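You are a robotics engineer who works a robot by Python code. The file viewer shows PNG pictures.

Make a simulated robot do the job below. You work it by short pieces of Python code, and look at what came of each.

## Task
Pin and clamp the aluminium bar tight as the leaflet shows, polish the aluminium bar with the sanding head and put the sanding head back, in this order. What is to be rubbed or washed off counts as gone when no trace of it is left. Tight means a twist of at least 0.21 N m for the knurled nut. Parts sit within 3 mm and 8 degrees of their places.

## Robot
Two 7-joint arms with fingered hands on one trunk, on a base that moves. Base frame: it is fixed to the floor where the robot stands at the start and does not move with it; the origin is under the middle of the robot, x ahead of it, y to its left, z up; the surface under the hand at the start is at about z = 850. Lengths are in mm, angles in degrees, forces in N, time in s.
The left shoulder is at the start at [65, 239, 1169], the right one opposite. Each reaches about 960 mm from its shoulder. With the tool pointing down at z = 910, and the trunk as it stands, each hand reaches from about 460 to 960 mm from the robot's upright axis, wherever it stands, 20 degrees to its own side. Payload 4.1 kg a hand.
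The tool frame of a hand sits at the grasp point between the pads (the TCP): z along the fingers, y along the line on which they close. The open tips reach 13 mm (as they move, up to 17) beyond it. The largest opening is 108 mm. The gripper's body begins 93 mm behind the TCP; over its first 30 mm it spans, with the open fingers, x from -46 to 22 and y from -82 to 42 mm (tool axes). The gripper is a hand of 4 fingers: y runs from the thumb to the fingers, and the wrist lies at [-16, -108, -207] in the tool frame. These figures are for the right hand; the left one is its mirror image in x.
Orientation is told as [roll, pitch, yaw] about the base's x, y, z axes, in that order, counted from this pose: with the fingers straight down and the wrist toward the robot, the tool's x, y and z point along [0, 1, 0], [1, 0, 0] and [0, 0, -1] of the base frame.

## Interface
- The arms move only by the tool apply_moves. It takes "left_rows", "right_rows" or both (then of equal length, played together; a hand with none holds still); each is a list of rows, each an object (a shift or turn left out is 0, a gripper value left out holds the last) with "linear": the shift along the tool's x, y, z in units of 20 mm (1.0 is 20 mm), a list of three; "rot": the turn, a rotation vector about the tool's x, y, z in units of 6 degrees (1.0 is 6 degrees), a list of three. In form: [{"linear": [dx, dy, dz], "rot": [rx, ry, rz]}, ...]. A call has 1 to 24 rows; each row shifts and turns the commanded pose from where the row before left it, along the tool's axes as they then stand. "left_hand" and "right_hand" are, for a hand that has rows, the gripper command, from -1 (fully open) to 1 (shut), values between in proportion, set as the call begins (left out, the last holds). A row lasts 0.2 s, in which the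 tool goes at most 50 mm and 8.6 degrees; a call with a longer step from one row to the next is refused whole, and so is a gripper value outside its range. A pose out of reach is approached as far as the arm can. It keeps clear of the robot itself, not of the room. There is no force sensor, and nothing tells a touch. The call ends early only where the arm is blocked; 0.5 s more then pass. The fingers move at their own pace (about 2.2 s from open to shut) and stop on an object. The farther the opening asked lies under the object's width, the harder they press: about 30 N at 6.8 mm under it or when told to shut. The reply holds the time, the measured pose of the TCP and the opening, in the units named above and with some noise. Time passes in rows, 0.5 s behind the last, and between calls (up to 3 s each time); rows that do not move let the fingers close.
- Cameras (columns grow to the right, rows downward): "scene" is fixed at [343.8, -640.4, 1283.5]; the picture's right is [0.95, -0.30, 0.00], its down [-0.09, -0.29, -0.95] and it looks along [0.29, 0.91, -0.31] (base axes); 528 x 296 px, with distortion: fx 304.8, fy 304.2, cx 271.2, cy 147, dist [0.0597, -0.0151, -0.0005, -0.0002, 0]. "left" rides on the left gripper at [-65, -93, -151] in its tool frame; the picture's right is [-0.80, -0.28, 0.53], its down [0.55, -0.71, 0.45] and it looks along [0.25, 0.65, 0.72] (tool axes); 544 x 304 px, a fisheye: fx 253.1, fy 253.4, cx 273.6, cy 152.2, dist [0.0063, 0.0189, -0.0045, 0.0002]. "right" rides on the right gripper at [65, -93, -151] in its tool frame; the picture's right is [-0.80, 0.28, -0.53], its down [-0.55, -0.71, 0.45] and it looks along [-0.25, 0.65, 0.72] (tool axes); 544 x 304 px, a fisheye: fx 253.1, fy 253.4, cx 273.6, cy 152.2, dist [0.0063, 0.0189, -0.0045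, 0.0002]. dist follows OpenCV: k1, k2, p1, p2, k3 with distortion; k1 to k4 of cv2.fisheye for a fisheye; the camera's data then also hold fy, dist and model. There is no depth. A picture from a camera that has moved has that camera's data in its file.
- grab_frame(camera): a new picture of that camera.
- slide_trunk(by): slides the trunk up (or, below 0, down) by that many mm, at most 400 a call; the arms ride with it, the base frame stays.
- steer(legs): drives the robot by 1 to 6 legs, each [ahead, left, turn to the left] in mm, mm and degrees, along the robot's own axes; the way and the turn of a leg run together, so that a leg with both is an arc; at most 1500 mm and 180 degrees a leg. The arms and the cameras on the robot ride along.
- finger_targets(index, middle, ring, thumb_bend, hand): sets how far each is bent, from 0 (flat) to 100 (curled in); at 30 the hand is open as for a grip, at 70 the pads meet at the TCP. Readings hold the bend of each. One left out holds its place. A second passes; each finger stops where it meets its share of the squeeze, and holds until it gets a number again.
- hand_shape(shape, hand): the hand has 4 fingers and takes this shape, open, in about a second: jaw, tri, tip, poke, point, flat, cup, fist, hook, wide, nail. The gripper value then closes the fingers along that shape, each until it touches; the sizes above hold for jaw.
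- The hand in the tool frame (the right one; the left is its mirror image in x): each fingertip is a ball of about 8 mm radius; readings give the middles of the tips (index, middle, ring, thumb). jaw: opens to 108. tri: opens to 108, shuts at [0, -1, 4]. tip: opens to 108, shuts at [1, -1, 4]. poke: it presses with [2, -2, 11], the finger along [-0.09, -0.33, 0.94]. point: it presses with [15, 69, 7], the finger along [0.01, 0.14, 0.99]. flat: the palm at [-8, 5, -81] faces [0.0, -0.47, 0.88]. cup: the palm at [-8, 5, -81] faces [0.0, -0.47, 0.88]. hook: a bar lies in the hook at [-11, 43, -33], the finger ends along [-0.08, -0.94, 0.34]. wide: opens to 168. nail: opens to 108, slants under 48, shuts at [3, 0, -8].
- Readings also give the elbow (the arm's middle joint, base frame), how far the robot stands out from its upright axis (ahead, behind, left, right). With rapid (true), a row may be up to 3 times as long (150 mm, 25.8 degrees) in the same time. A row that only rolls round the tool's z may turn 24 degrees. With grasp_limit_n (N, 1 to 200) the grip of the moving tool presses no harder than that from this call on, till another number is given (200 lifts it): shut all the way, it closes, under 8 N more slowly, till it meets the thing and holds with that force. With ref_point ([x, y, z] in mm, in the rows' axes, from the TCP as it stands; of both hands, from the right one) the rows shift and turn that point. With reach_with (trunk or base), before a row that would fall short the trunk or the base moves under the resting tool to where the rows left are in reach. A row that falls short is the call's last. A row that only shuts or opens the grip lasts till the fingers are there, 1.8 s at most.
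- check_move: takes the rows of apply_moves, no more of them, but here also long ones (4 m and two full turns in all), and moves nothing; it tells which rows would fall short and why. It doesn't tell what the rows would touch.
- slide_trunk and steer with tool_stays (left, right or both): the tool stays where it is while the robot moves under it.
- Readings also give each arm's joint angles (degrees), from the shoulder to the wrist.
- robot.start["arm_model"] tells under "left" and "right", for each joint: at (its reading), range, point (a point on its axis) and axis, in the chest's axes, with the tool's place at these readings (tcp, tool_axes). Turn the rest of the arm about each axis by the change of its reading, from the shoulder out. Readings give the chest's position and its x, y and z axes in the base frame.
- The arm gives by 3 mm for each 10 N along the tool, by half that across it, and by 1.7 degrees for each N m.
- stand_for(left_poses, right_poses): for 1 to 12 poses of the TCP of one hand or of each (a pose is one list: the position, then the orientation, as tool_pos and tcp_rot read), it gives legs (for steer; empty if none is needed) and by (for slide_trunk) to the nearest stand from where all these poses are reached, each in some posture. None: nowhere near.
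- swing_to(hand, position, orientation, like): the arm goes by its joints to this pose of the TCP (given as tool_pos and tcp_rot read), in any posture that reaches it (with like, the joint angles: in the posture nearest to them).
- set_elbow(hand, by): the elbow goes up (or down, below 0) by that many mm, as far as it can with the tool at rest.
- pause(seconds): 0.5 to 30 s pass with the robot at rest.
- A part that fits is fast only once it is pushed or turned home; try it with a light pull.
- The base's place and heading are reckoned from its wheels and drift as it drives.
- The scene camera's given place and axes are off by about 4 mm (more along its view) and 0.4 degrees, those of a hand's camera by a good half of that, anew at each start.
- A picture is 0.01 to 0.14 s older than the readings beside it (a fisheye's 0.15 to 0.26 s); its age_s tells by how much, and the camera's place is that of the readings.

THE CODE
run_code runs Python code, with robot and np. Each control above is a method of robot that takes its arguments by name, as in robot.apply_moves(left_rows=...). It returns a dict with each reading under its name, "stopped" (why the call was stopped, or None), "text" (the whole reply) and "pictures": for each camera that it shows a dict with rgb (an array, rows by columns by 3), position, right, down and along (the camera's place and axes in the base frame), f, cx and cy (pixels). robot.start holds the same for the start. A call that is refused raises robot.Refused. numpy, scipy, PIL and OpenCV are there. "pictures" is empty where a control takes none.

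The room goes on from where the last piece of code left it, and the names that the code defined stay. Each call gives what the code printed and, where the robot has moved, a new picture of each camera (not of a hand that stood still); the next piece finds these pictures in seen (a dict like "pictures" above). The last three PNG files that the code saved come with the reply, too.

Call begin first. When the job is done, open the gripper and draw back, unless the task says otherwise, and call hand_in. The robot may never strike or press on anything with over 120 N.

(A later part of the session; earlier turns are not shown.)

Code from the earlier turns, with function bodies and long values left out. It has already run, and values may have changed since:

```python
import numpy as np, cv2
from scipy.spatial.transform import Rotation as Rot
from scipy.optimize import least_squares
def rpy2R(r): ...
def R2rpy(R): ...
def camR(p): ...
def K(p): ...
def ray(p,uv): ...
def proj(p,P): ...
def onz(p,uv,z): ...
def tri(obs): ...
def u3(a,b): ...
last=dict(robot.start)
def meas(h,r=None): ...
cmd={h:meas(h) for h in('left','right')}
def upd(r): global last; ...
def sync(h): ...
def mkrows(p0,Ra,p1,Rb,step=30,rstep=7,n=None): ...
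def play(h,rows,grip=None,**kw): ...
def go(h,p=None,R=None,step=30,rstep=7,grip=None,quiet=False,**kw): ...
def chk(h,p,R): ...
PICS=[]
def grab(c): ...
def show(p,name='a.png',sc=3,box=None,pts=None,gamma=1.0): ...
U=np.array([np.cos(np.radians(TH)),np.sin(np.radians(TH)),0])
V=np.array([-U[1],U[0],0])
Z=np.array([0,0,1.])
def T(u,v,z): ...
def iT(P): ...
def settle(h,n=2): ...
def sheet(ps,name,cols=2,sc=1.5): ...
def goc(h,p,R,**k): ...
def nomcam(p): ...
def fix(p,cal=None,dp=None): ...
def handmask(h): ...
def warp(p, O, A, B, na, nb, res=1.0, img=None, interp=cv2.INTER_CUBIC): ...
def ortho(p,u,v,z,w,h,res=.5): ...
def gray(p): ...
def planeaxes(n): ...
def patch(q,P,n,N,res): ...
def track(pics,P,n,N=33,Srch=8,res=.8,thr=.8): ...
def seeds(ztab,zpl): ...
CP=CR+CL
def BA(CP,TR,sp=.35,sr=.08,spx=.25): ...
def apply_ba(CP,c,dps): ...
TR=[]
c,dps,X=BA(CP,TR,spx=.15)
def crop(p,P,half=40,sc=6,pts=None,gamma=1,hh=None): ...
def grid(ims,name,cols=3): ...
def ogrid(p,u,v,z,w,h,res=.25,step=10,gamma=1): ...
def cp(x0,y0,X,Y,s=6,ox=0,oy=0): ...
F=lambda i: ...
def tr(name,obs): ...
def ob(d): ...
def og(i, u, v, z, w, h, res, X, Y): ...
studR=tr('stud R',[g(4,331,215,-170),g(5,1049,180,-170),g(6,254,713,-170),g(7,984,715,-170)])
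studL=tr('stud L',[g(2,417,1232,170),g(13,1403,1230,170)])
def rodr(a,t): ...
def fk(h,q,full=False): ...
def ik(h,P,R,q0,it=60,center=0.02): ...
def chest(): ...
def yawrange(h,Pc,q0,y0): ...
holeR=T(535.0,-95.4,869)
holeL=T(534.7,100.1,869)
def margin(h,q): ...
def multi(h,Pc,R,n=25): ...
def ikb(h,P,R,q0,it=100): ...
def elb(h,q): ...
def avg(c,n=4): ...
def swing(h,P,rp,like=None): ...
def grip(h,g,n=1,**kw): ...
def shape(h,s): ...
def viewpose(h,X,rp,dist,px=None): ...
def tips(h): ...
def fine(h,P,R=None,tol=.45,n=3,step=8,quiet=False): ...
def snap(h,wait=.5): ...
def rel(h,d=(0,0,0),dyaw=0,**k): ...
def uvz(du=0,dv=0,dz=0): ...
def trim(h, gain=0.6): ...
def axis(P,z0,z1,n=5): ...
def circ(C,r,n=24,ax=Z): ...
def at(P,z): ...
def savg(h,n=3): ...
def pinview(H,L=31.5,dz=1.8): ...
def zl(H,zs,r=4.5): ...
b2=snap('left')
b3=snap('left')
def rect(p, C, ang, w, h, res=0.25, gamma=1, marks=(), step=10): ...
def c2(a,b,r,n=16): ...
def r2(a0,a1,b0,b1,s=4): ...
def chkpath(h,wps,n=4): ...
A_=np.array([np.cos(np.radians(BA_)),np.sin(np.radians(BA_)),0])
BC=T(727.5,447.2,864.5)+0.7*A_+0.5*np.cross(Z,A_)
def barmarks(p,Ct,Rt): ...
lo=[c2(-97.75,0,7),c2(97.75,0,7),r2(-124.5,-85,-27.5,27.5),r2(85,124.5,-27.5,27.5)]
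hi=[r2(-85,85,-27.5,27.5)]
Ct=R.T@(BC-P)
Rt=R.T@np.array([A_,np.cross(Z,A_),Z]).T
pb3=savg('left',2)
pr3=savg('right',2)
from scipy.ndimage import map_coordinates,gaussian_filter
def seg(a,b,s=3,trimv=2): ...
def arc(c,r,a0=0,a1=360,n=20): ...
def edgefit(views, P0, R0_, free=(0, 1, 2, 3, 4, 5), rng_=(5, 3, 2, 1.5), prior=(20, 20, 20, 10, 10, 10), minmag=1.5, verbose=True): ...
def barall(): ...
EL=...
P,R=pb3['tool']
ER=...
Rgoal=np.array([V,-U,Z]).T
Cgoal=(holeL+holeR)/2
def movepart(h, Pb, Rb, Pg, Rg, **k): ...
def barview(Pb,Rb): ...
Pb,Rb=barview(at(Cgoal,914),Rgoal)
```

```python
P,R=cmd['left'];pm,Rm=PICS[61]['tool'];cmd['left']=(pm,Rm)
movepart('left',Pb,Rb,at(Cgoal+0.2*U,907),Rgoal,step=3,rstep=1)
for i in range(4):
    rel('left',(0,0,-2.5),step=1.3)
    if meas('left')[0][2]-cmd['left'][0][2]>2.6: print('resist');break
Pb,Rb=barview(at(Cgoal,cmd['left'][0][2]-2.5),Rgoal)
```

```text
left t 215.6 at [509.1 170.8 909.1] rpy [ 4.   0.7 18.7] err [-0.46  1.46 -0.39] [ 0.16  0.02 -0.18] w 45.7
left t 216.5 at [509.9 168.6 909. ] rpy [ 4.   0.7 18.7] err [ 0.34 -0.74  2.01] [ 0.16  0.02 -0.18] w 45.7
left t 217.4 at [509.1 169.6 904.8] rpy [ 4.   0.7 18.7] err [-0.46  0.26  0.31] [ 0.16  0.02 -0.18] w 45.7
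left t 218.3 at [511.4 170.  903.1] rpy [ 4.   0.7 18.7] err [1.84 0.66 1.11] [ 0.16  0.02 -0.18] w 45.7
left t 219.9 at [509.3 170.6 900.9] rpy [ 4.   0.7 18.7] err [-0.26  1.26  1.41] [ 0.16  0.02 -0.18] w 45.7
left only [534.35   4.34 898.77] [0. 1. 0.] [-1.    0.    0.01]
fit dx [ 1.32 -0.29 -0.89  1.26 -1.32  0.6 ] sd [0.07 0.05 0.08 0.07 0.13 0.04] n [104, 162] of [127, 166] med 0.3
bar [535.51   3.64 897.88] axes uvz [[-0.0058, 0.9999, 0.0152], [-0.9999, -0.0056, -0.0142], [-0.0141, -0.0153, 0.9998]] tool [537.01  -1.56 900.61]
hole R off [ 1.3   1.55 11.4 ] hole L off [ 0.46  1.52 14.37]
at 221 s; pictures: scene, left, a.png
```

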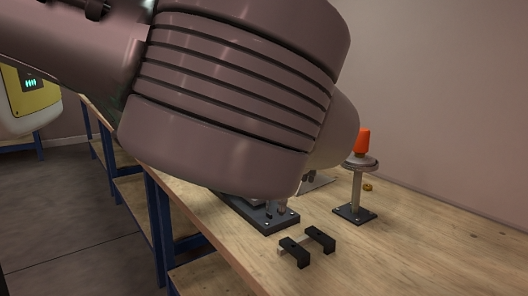

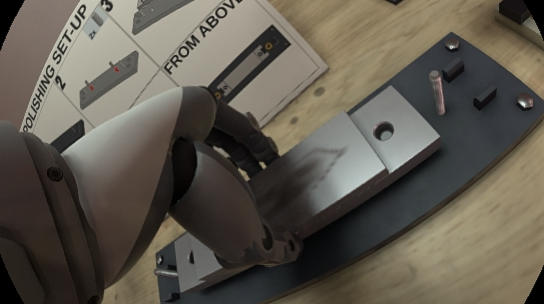

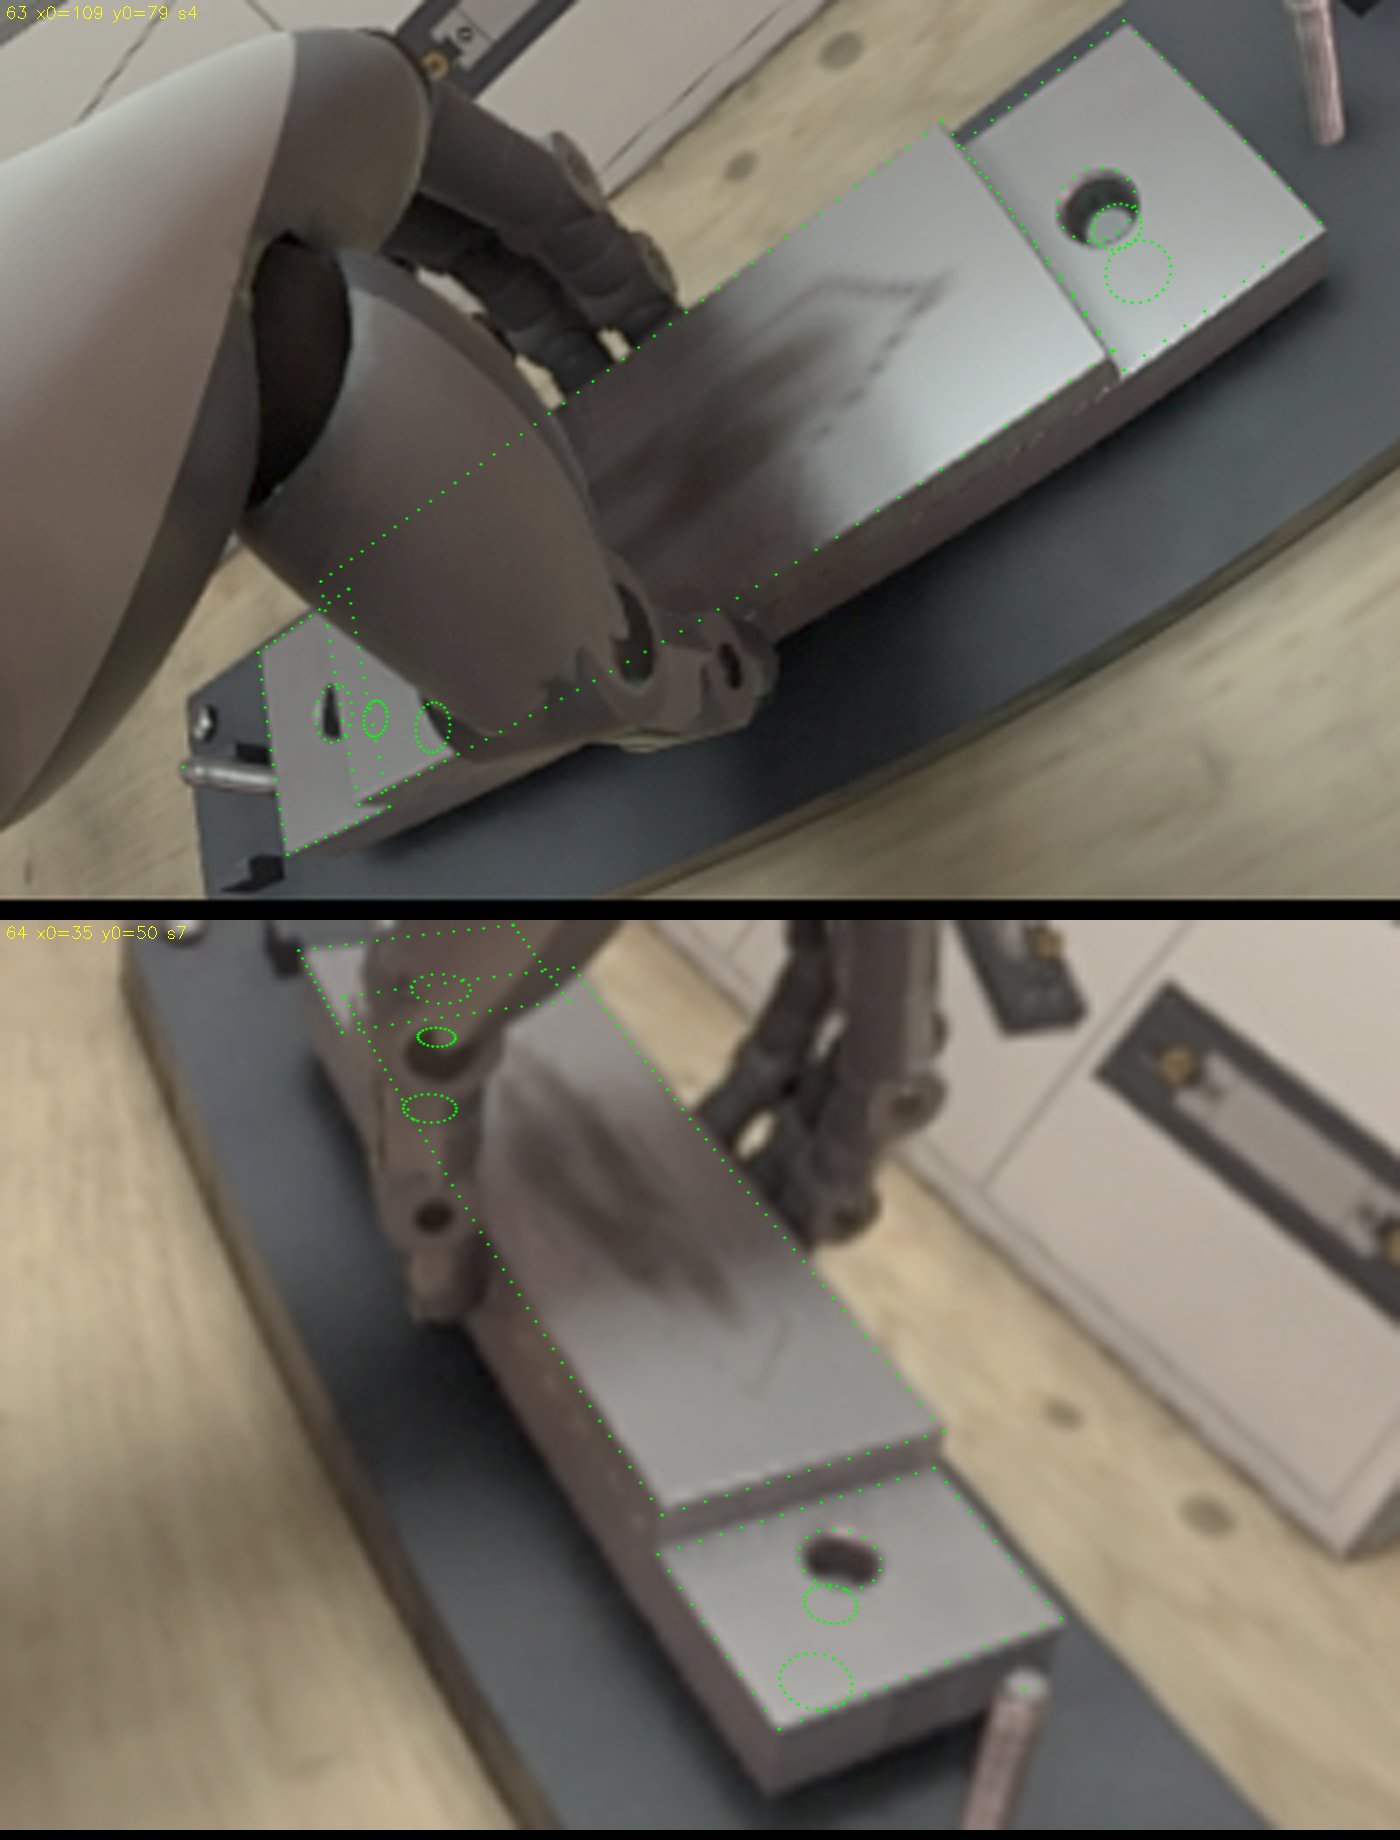

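```python
rel('left',uvz(-.4,-.8,-2),step=1.5)
for i in range(6):
    rel('left',(0,0,-2.5),step=1.3)
    if meas('left')[0][2]-cmd['left'][0][2]>3.0: print('resist');break
Pb,Rb=barview(at(Cgoal,885),Rgoal)
```

```text
left t 221.8 at [510.3 170.4 897.8] rpy [ 4.   0.7 18.7] err [0.86 1.95 0.31] [ 0.16  0.02 -0.18] w 45.8
left t 222.8 at [510.1 169.8 895.8] rpy [ 4.   0.7 18.7] err [0.66 1.35 0.81] [ 0.16  0.02 -0.18] w 45.8
left t 223.7 at [509.8 170.2 894.2] rpy [ 4.   0.7 18.7] err [0.36 1.75 1.71] [ 0.16  0.02 -0.18] w 45.8
left t 224.6 at [509.1 169.7 891. ] rpy [ 4.   0.6 18.7] err [-0.34  1.25  1.01] [ 0.2  -0.07 -0.18] w 45.8
left t 225.4 at [509.  168.7 891.5] rpy [ 4.1  0.6 18.9] err [-0.44  0.25  4.01] [ 0.29 -0.04  0.02] w 43.2
resist
left only [534.2    3.5  886.88] [ 0.    1.   -0.01] [-1.    0.01  0.01]
fit dx [ 1.01 -0.15 -0.67  0.94 -1.06  0.48] sd [0.07 0.05 0.08 0.07 0.13 0.05] n [115, 156] of [127, 166] med 0.34
bar [535.11   3.04 886.21] axes uvz [[-0.0034, 1.0, 0.0002], [-0.9999, -0.0034, -0.0137], [-0.0137, -0.0002, 0.9999]] tool [536.19  -3.04 891.07]
hole R off [0.67 0.69 1.2 ] hole L off [0.29 0.69 1.23]
at 226 s; pictures: scene, left, a.png
```

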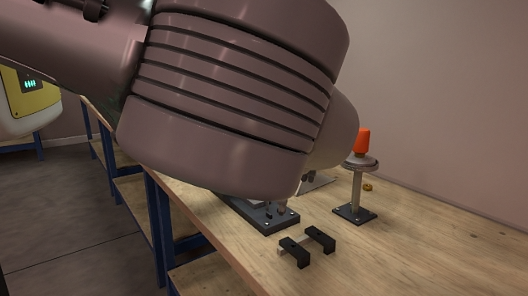

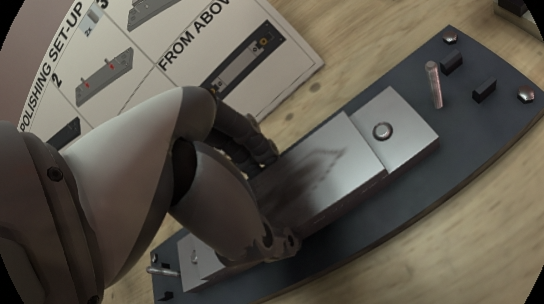

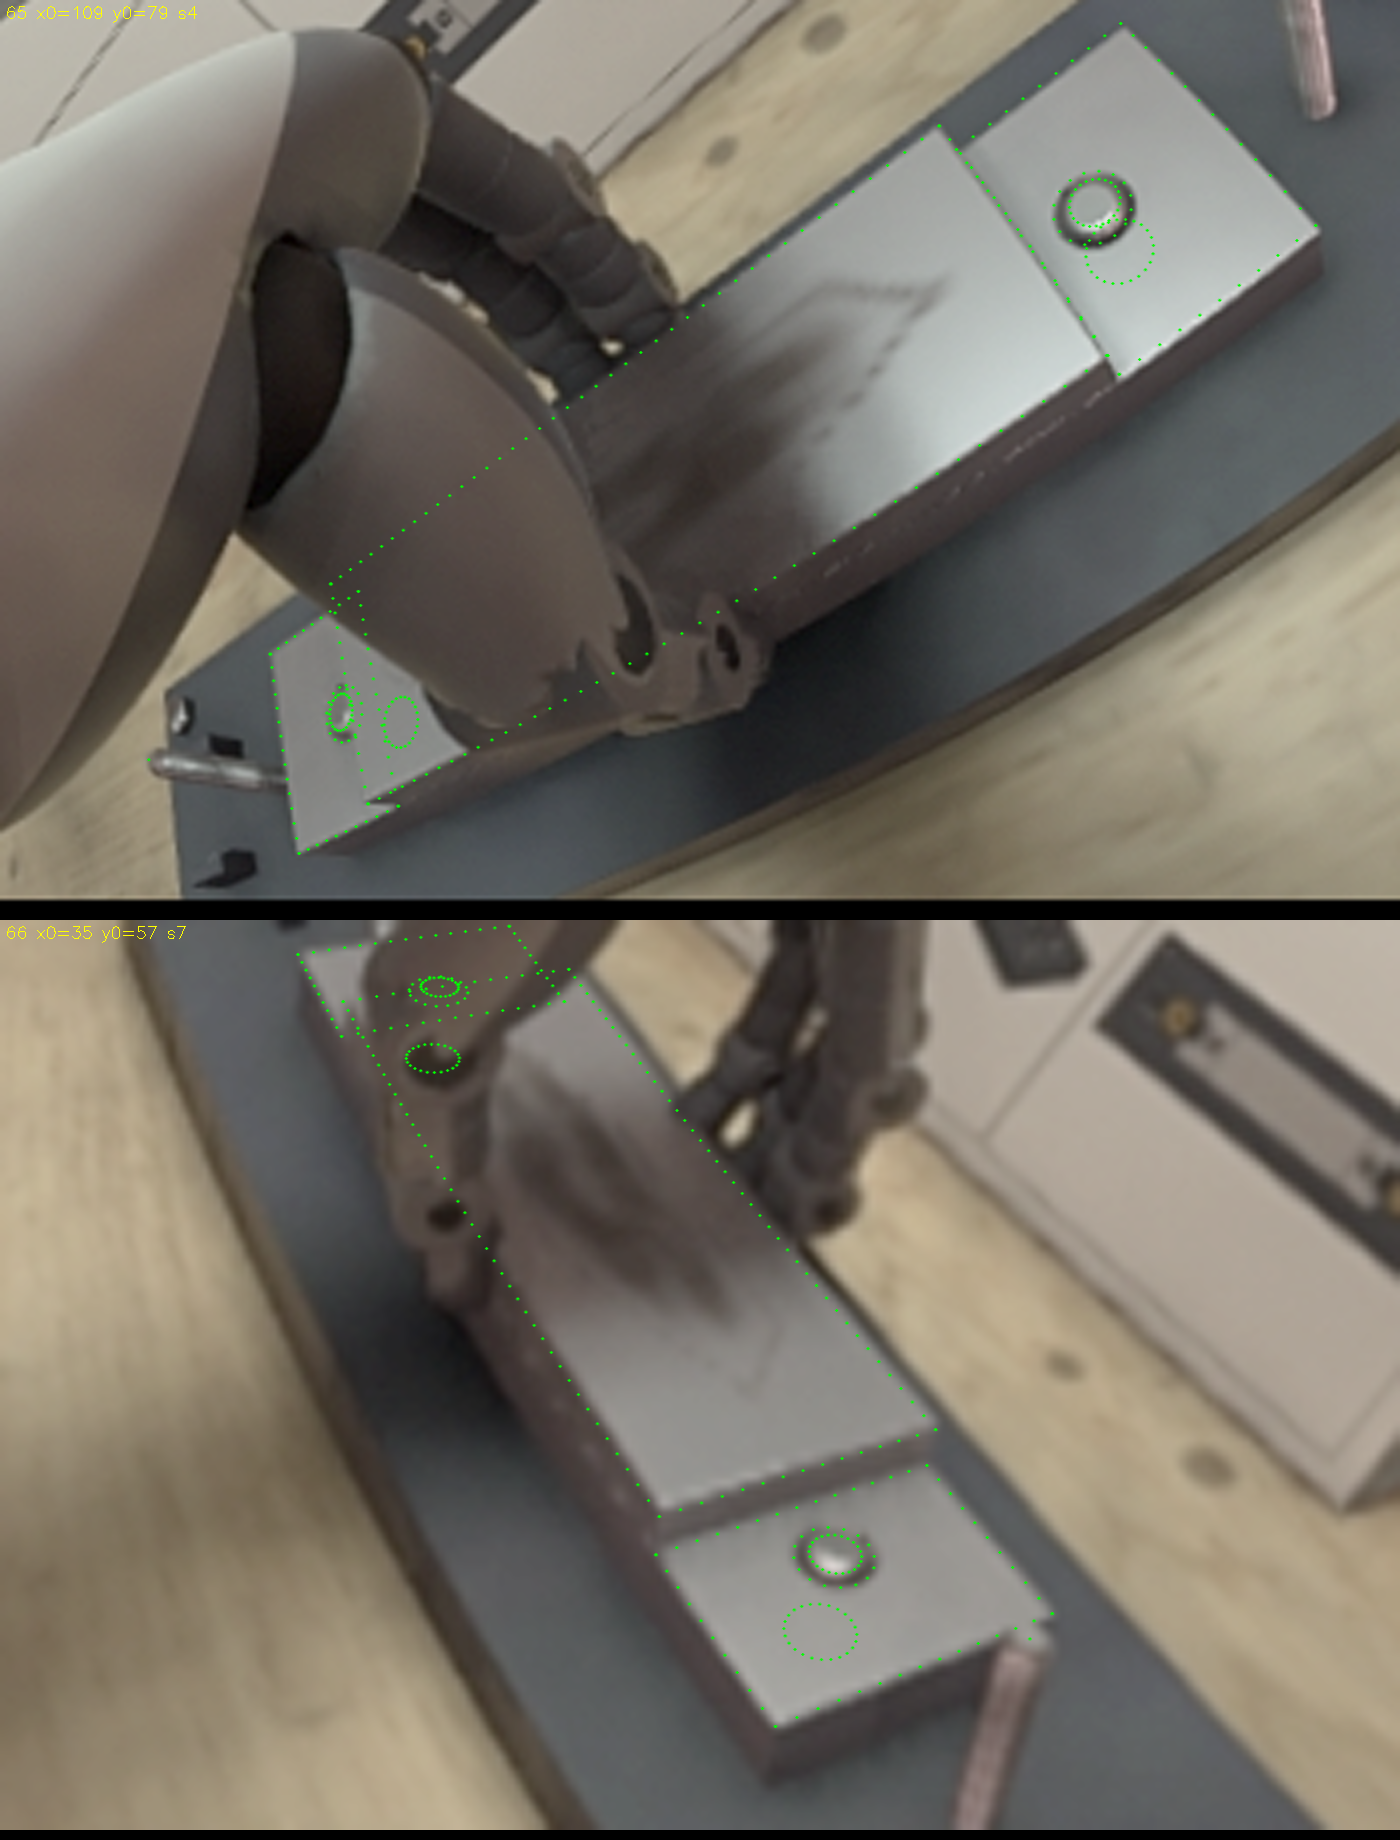

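```python
print(last['left_fingertips'])
rel('left',(0,0,2),step=2)
grip('left',-.6);rel('left',(0,0,50),step=10)
go('left',T(530,60,975),[0,0,10])
pl=savg('left',2);pr=savg('right',2)
Pb,Rb=edgefit([(pl,EL[:-27]),(pr,ER)],at(Cgoal,885.5),Rgoal,rng_=(3,2,1.5))
print('bar',iT(Pb),'axes uvz',iT(Rb.T).round(4).tolist())
grid([crop(pl,Pb,150,4,None,hh=115,gamma=.7),crop(pr,Pb+uvz(0,-50),100,6,None,hh=75,gamma=.7)],'a.png',1)
```

```text
[[-7.2, 29.4, 3.3], [10.7, 29.7, 4.1], [26.9, 31.3, -1.6], [2.2, -30.1, 2.9]]
left t 227.2 at [509.7 168.5 892. ] rpy [ 4.3  0.4 18.8] err [0.26 0.05 2.51] [ 0.55 -0.17 -0.09] w 39.9
left g -0.6 w 87.9 bend [38.0, 38.0, 38.0, 37.0] tips [[-8.8, 50.4, 5.2], [9.3, 50.7, 4.8], [28.7, 52.6, -0.4], [6.1, -51.0, 3.1]] pos [508.6, 169.3, 891.2]
left t 230.3 at [508.9 168.3 941.5] rpy [ 4.   0.5 18.7] err [-0.54 -0.15  2.01] [ 0.23 -0.17 -0.18] w 87.5
left t 231.4 at [482.9 227.6 977.7] rpy [ 0.2 -0.1 10. ] err [0.12 0.84 2.7 ] [ 0.21 -0.06  0.  ] w 87.5
fit dx [-0.22  0.47  4.77  1.65  0.08  0.33] sd [0.2  0.11 0.38 0.18 0.18 0.13] n [94, 157] of [100, 166] med 0.16
bar [534.8    2.86 890.27] axes uvz [[-0.0059, 0.9996, 0.0277], [-1.0, -0.0057, -0.008], [-0.0079, -0.0277, 0.9996]]
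at 232 s; pictures: scene, left, a.png
```

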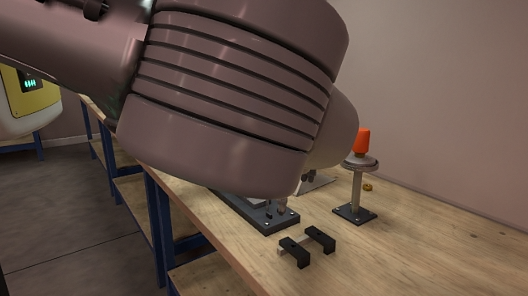

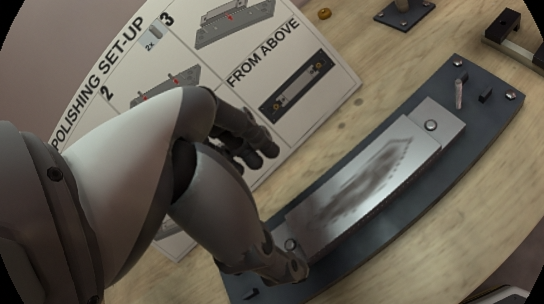

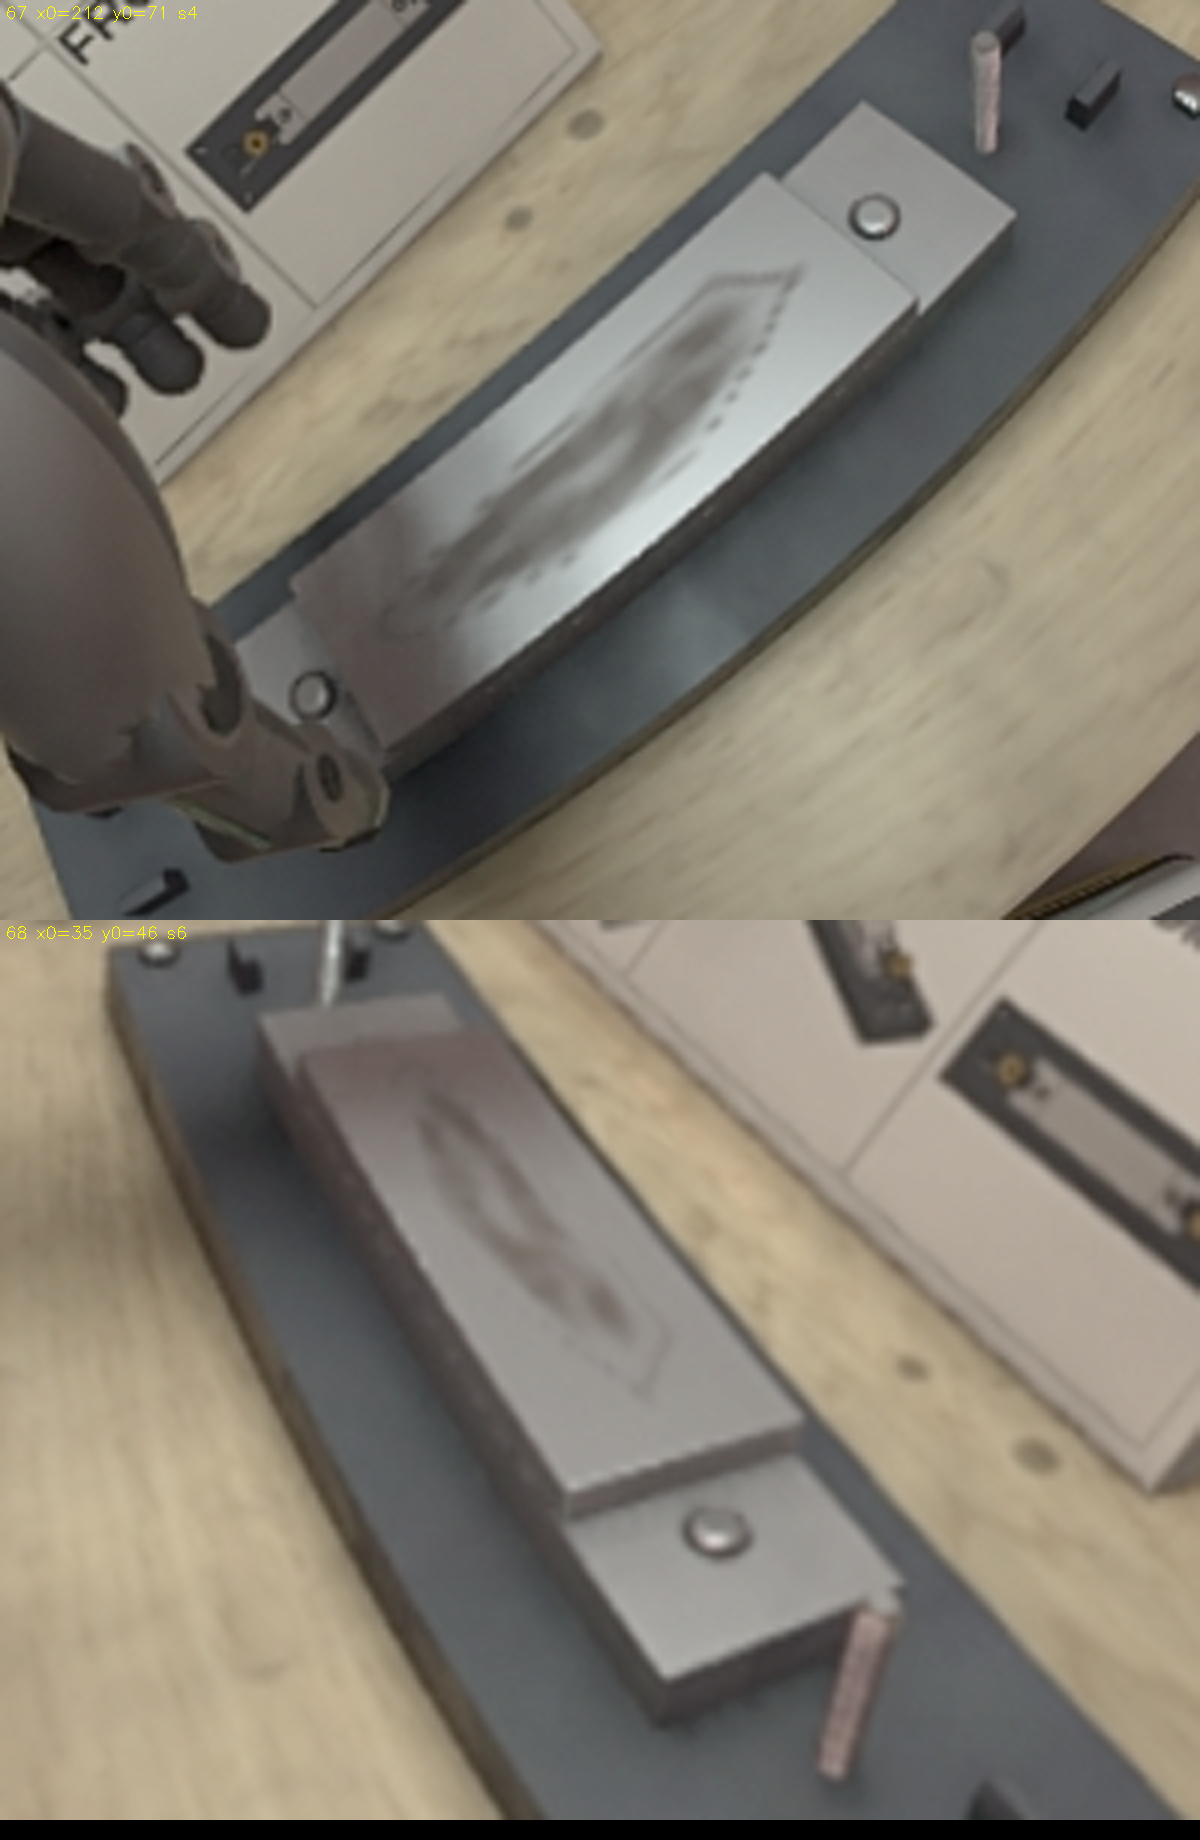

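```python
EF=np.r_[seg((-124.5,-27.5,0),(-124.5,27.5,0)),seg((-124.5,-27.5,0),(-90,-27.5,0)),seg((-124.5,27.5,0),(-86,27.5,0)),arc((-97.75,0,0),7),arc((97.75,0,0),7),
  seg((-85,-27.5,8.7),(85,-27.5,8.7)),seg((-85,27.5,8.7),(85,27.5,8.7)),seg((88,-27.5,0),(110,-27.5,0))]
ERF=np.r_[ER,seg((-20,-27.5,8.7),(85,-27.5,8.7)),seg((-25,27.5,8.7),(85,27.5,8.7)),seg((124.5,-27.5,0),(124.5,27.5,0)),seg((124.5,27.5,0),(90,27.5,0))]
for vs in([(pl,EF)],[(pr,ERF)],[(pl,EF),(pr,ERF)]):
    Pb,Rb=edgefit(vs,at(Cgoal,885.5),Rgoal,rng_=(2,1.5,1.5));print('bar',iT(Pb),'axes uvz',iT(Rb.T).round(4).tolist())
pts=at(Cgoal,885.5)+barall()@Rgoal.T;ex=np.r_[circ(at(holeR,887.7),4.5),circ(at(holeL,887.7),4.5),[studR,studL]]
pts=np.r_[pts,ex,at(Cgoal,869)+np.c_[r2(-124.5,124.5,27.5,27.5),np.zeros(len(r2(-124.5,124.5,27.5,27.5)))]@Rgoal.T]
grid([crop(pl,Pb,150,4,pts,hh=115,gamma=.7),crop(pr,Pb+uvz(0,-50),100,6,pts,hh=75,gamma=.7)],'a.png',1)
```

```text
fit dx [ 0.13  0.65  2.63  0.75 -0.37  0.33] sd [0.14 0.25 0.23 0.24 0.19 0.12] n [185] of [200] med 0.13
bar [535.19   2.92 888.13] axes uvz [[-0.0058, 0.9999, 0.0102], [-0.9999, -0.0057, -0.0104], [-0.0103, -0.0102, 0.9999]]
fit dx [-0.15 -3.06  4.95 -0.79  0.08 -0.42] sd [0.12 0.37 0.31 0.1  0.17 0.06] n [237] of [265] med 0.17
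bar [533.73  -0.5  890.45] axes uvz [[0.0073, 0.9999, -0.0127], [-1.0, 0.0074, 0.0058], [0.0059, 0.0126, 0.9999]]
fit dx [ 0.43  0.86  2.04  0.28 -0.59  0.04] sd [0.07 0.07 0.13 0.07 0.12 0.05] n [185, 245] of [200, 265] med 0.24
bar [535.53   3.02 887.54] axes uvz [[-0.0008, 1.0, 0.0013], [-0.9999, -0.0008, -0.0113], [-0.0113, -0.0013, 0.9999]]
at 232 s; pictures: a.png
```

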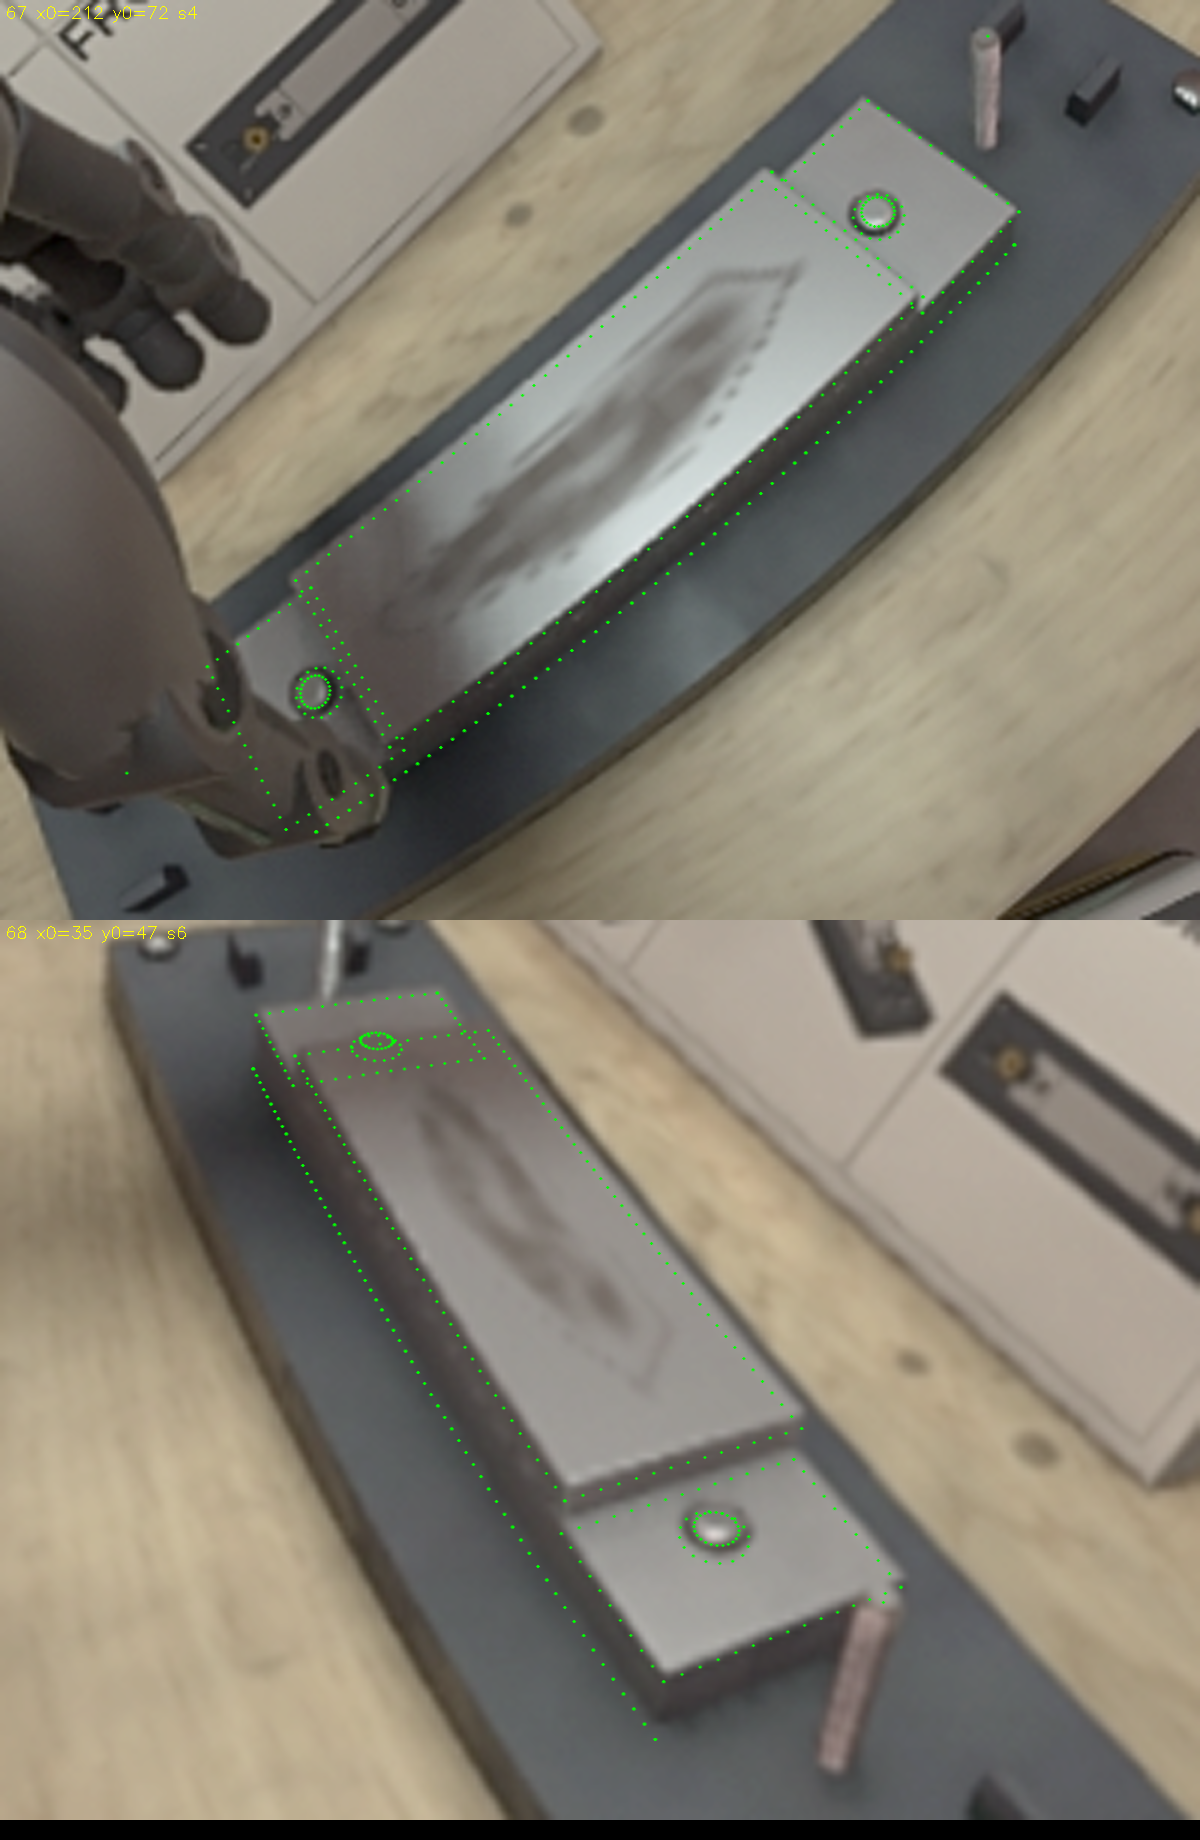

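```python
MAP=[]
Qc=[fix(p) for p in CP]
for t,Xp in zip(TR,X):
    refs={}
    for i,uv in t[3]:
        g=patch(Qc[i],Xp,t[1],33,.8)
        if g is not None: refs[i]=g
    if refs and t[2]!='hole': MAP.append((Xp.copy(),t[1],refs))
print(len(MAP))
def subpix(c):
    y,x=np.unravel_index(c.argmax(),c.shape)
    if min(x,y)==0 or x==c.shape[1]-1 or y==c.shape[0]-1: return None
    w=c[y-1:y+2,x-1:x+2]; g1=np.array([w[1,2]-w[1,0],w[2,1]-w[0,1]])/2
    H=np.array([[w[1,2]+w[1,0]-2*w[1,1],(w[2,2]+w[0,0]-w[0,2]-w[2,0])/4],[0,w[2,1]+w[0,1]-2*w[1,1]]]);H[1,0]=H[0,1]
    o=-np.linalg.solve(H-1e-9*np.eye(2),g1)
    return None if abs(o).max()>1 else (x+o[0],y+o[1],c[y,x])
def reg(p,Sr=5,sp=.6,sr=.12,verbose=True):
    p.pop('g',None);gray(p);p.setdefault('dp',np.zeros(6));q=fix(p);Xs=[];uv=[]
    for Xp,n,refs in MAP:
        d=q['position']-Xp;dist=np.linalg.norm(d)
        if d@n/dist<.4 or dist>600 or -d@q['along']<.4*dist: continue
        g=patch(q,Xp,n,33+2*Sr,.8)
        if g is None: continue
        i=min(refs,key=lambda i:np.linalg.norm(Qc[i]['position']-q['position']))
        s=subpix(cv2.matchTemplate(g,refs[i],cv2.TM_CCOEFF_NORMED))
        if s is None or s[2]<.75: continue
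        A,B=planeaxes(n);Xs.append(Xp);uv.append(proj(q,Xp+(s[0]-Sr)*.8*A+(s[1]-Sr)*.8*B))
    if len(Xs)<3:
        if verbose: print('reg',p.get('id'),'too few',len(Xs))
        return p
    Xs=np.array(Xs);uv=np.array(uv)
    f=lambda d:np.r_[((proj(fix(p,dp=d),Xs)-uv)/.15).ravel(),d/np.array([sp]*3+[sr]*3)]
    def fr(d):
        r=f(d);k=2*len(Xs);e=r[:k];return np.r_[np.sign(e)*np.sqrt(2*(np.sqrt(1+e*e)-1)),r[k:]]
    o=least_squares(fr,p['dp']);p['dp']=o.x
    if verbose: print('reg',p.get('id'),len(Xs),'dp',o.x,'med px',(np.median(abs(f(o.x)[:-6]))*.15).round(3))
    return p
for p in(pl,pr,PICS[65],PICS[56]): reg(p)
Pb,Rb=edgefit([(pl,EF),(pr,ERF)],at(Cgoal,886.5),Rgoal,rng_=(2,1.5,1.5));print('bar',iT(Pb),'axes uvz',iT(Rb.T).round(4).tolist())
# plate outline
PL=np.r_[seg((-215,-55,0),(215,-55,0),6),seg((-215,-55,0),(-215,55,0)),seg((215,-55,0),(215,55,0)),seg((-215,55,0),(215,55,0),6)]
Pp,Rp=edgefit([(PICS[i],PL) for i in(2,4,5,6,13,14)],at(Cgoal,869),Rgoal,rng_=(2,1.5,1.5),minmag=5);print('plate',iT(Pp),iT(Rp.T).round(4).tolist())
Rbt=np.array([A_,np.cross(Z,A_),Z]).T
EF2=np.r_[EF,seg((124.5,-27.5,0),(124.5,27.5,0)),seg((124.5,27.5,0),(90,27.5,0))]
reg(b2);reg(b3)
P2,R2=edgefit([(PICS[11],EF2),(b2,EF2),(PICS[1],EF),(PICS[56],EL)],BC,Rbt,rng_=(2,1.5,1.5));print('bar on the bench',P2,R2.round(4))
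```

```text
132
reg 67 41 dp [-0.24 -0.46 -0.11  0.1   0.   -0.05] med px 0.086
reg 68 74 dp [-0.38 -1.72  0.5  -0.03  0.14  0.01] med px 0.068
reg 65 20 dp [ 0.31 -0.07  0.82  0.01 -0.03  0.05] med px 0.057
reg 56 8 dp [ 0.82 -1.25  0.16 -0.1  -0.11 -0.04] med px 0.09
fit dx [ 0.28  0.37  0.6   0.54 -0.73  0.07] sd [0.07 0.07 0.13 0.07 0.12 0.05] n [186, 239] of [200, 265] med 0.23
bar [535.23   2.61 887.1 ] axes uvz [[-0.0013, 1.0, 0.0049], [-0.9999, -0.0012, -0.015], [-0.015, -0.0049, 0.9999]]
fit dx [-0.63 -0.48  1.01  0.15 -0.32  0.11] sd [0.04 0.04 0.07 0.04 0.09 0.01] n [89, 168, 148, 130, 109, 143] of [216, 216, 216, 216, 216, 216] med 0.11
plate [534.1    2.09 870.01] [[-0.0019, 1.0, 0.0007], [-1.0, -0.0019, -0.0061], [-0.0061, -0.0007, 1.0]]
reg 54 23 dp [ 1.17  0.24 -0.31 -0.07  0.08 -0.01] med px 0.099
reg 55 24 dp [ 0.88 -0.43  0.34 -0.17  0.06 -0.12] med px 0.058
fit dx [-0.33  0.67  2.01  0.41 -0.51  0.41] sd [0.05 0.05 0.06 0.07 0.08 0.03] n [214, 214, 158, 112] of [229, 229, 200, 127] med 0.2
bar on the bench [545.57 658.34 866.51] [[ 0.74 -0.67 -0.01]
 [ 0.67  0.74 -0.01]
 [ 0.01 -0.    1.  ]]
at 232 s; pictures: none, as the robot has not moved
```

```python
SC=np.array([343.8,-640.4,1283.5])
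def st(h): print(h,last[h+'_joint angles'],'elbow',last[h+'_elbow'],'to cam',round(np.linalg.norm(np.array(last[h+'_elbow'])-SC)),'chest z',last['chest position'][2])
goc('left',T(520,150,1000),[0,0,0])
goc('right',T(535,-260,985),[0,0,18.7]);st('right')
goc('right',T(550,-330,960),[0,0,10]);st('right');c1=reg(snap('right'))
goc('right',T(570,-360,950),[0,0,0]);st('right');c2_=reg(snap('right'))
sheet([c1,c2_],'a.png')
```

```text
left t 233.7 at [ 444.7  308.8 1002.2] rpy [-0.1 -0.1 -0.2] err [ 0.24 -0.    2.2 ] [-0.1 -0.1 -0.2] w 87.5
right t 235.6 at [591.2 -74.8 985.8] rpy [-0.4  0.  18.9] err [ 1.08 -0.05  0.8 ] [-0.38 -0.13  0.2 ] w 107.9
right [62.3, 47.6, -67.6, 106.9, -136.3, 65.6, -121.4] elbow [402.7, -440.6, 1251.8] to cam 211 chest z 1332.4
right t 236.8 at [ 627.1 -137.8  960.1] rpy [-0.2  0.1 10. ] err [ 0.33 -1.56  0.1 ] [-0.21  0.06  0.  ] w 107.9
right [59.5, 51.3, -67.2, 101.3, -137.2, 62.2, -119.9] elbow [381.7, -464.7, 1247.1] to cam 183 chest z 1332.4
reg 69 9 dp [ 0.32 -0.53  0.28  0.02 -0.13  0.04] med px 0.118
right t 238.1 at [ 656.1 -158.7  949.8] rpy [-0.2  0.  -0.3] err [ 0.77 -0.45 -0.2 ] [-0.2  0.  -0.3] w 107.9
right [59.0, 49.6, -66.2, 96.4, -139.8, 65.7, -113.6] elbow [386.4, -457.3, 1241.8] to cam 193 chest z 1332.4
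reg 70 too few 1
at 239 s; pictures: scene, right, left, a.png
```

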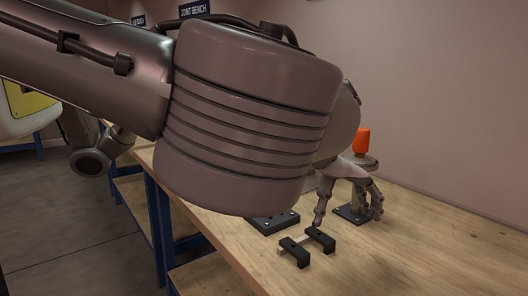

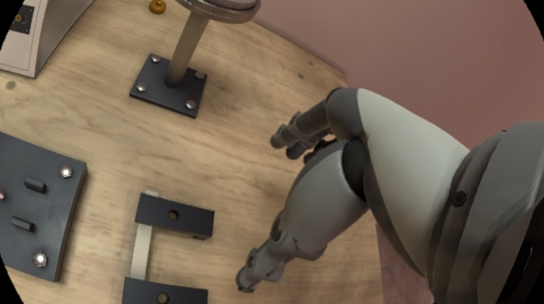

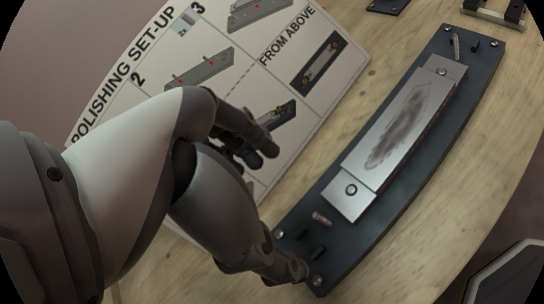

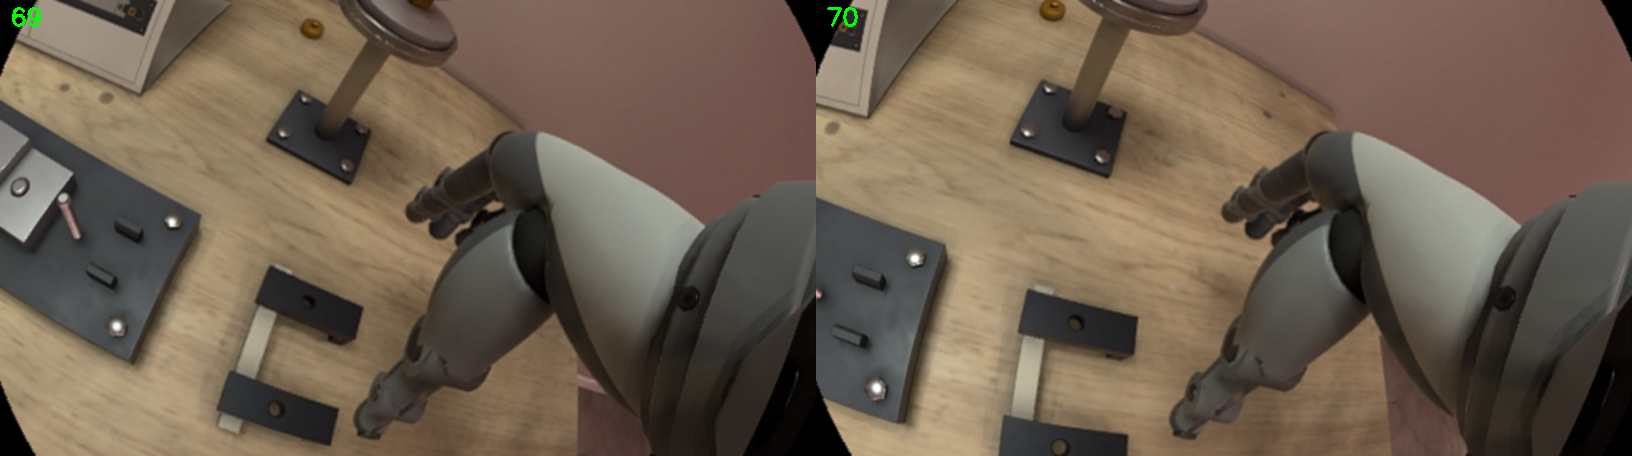

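```python
reg(PICS[48]);reg(PICS[50]);reg(PICS[52])
# clamp frame: origin hole centre on top, x toward the toe, y left of it, z up
CT,CH,CW,CD=33.5,39.5,12.5,12.
ETOP=np.r_[seg((-CH,-CW,0),(CT,-CW,0)),seg((-CH,CW,0),(CT,CW,0)),seg((-CH,-CW,0),(-CH,CW,0)),seg((CT,-CW,0),(CT,CW,0)),arc((0,0,0),5.5,n=12)]
EHOLE=arc((0,0,0),5.5,n=16)
def lines(E): return E[:,:3]
for nm,u0 in(('far',563),('near',486.7)):
    P,R=edgefit([(p,EHOLE) for p in(PICS[7],PICS[9],c1,c2_,PICS[52])],T(u0,-305.7,876),Rgoal,free=(0,1,2),rng_=(2,1.5),minmag=1)
    print(nm,iT(P))
    if nm=='far': clF=P
    else: clN=P
def clampwire(P,R,th=CD,hh=29,ht=10):
    E=np.r_[ETOP,seg((-CH,CW,-th),(CT,CW,-th)),seg((-CH,-CW,-th),(CT,-CW,-th)),seg((CT,-CW,-th),(CT,CW,-th)),seg((-CH,-CW,-hh),(-CH,CW,-hh)),seg((-CH+ht,-CW,-hh),(-CH+ht,CW,-hh)),seg((-CH,CW,-hh),(-CH+ht,CW,-hh))]
    return P+E[:,:3]@R.T
mid=(clF+clN)/2
grid([crop(p,mid,70,6,np.r_[clampwire(clF,Rgoal),clampwire(clN,Rgoal)],gamma=.55,hh=62) for p in(c1,c2_)]+[crop(p,mid,60,7,np.r_[clampwire(clF,Rgoal),clampwire(clN,Rgoal)],gamma=.55,hh=53) for p in(PICS[52],PICS[48])],'a.png',2)
```

```text
reg 48 11 dp [ 0.72 -0.27 -0.19  0.07 -0.05 -0.05] med px 0.077
reg 50 10 dp [-0.15 -0.04 -0.06  0.05  0.1   0.01] med px 0.085
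reg 52 12 dp [ 1.07  0.5  -0.6   0.14 -0.05  0.  ] med px 0.082
fit dx [-0.35 -0.54 -1.41  0.    0.    0.  ] sd [0.22 0.09 0.46] n [16, 11, 16, 10, 13] of [16, 16, 16, 16, 16] med 0.32
far [ 562.5  -306.1   874.59]
fit dx [-0.14 -0.71 -0.12  0.    0.    0.  ] sd [0.13 0.13 0.36] n [15, 13, 7, 2, 12] of [16, 16, 16, 16, 16] med 0.33
near [ 486.34 -306.32  875.88]
at 239 s; pictures: a.png
```

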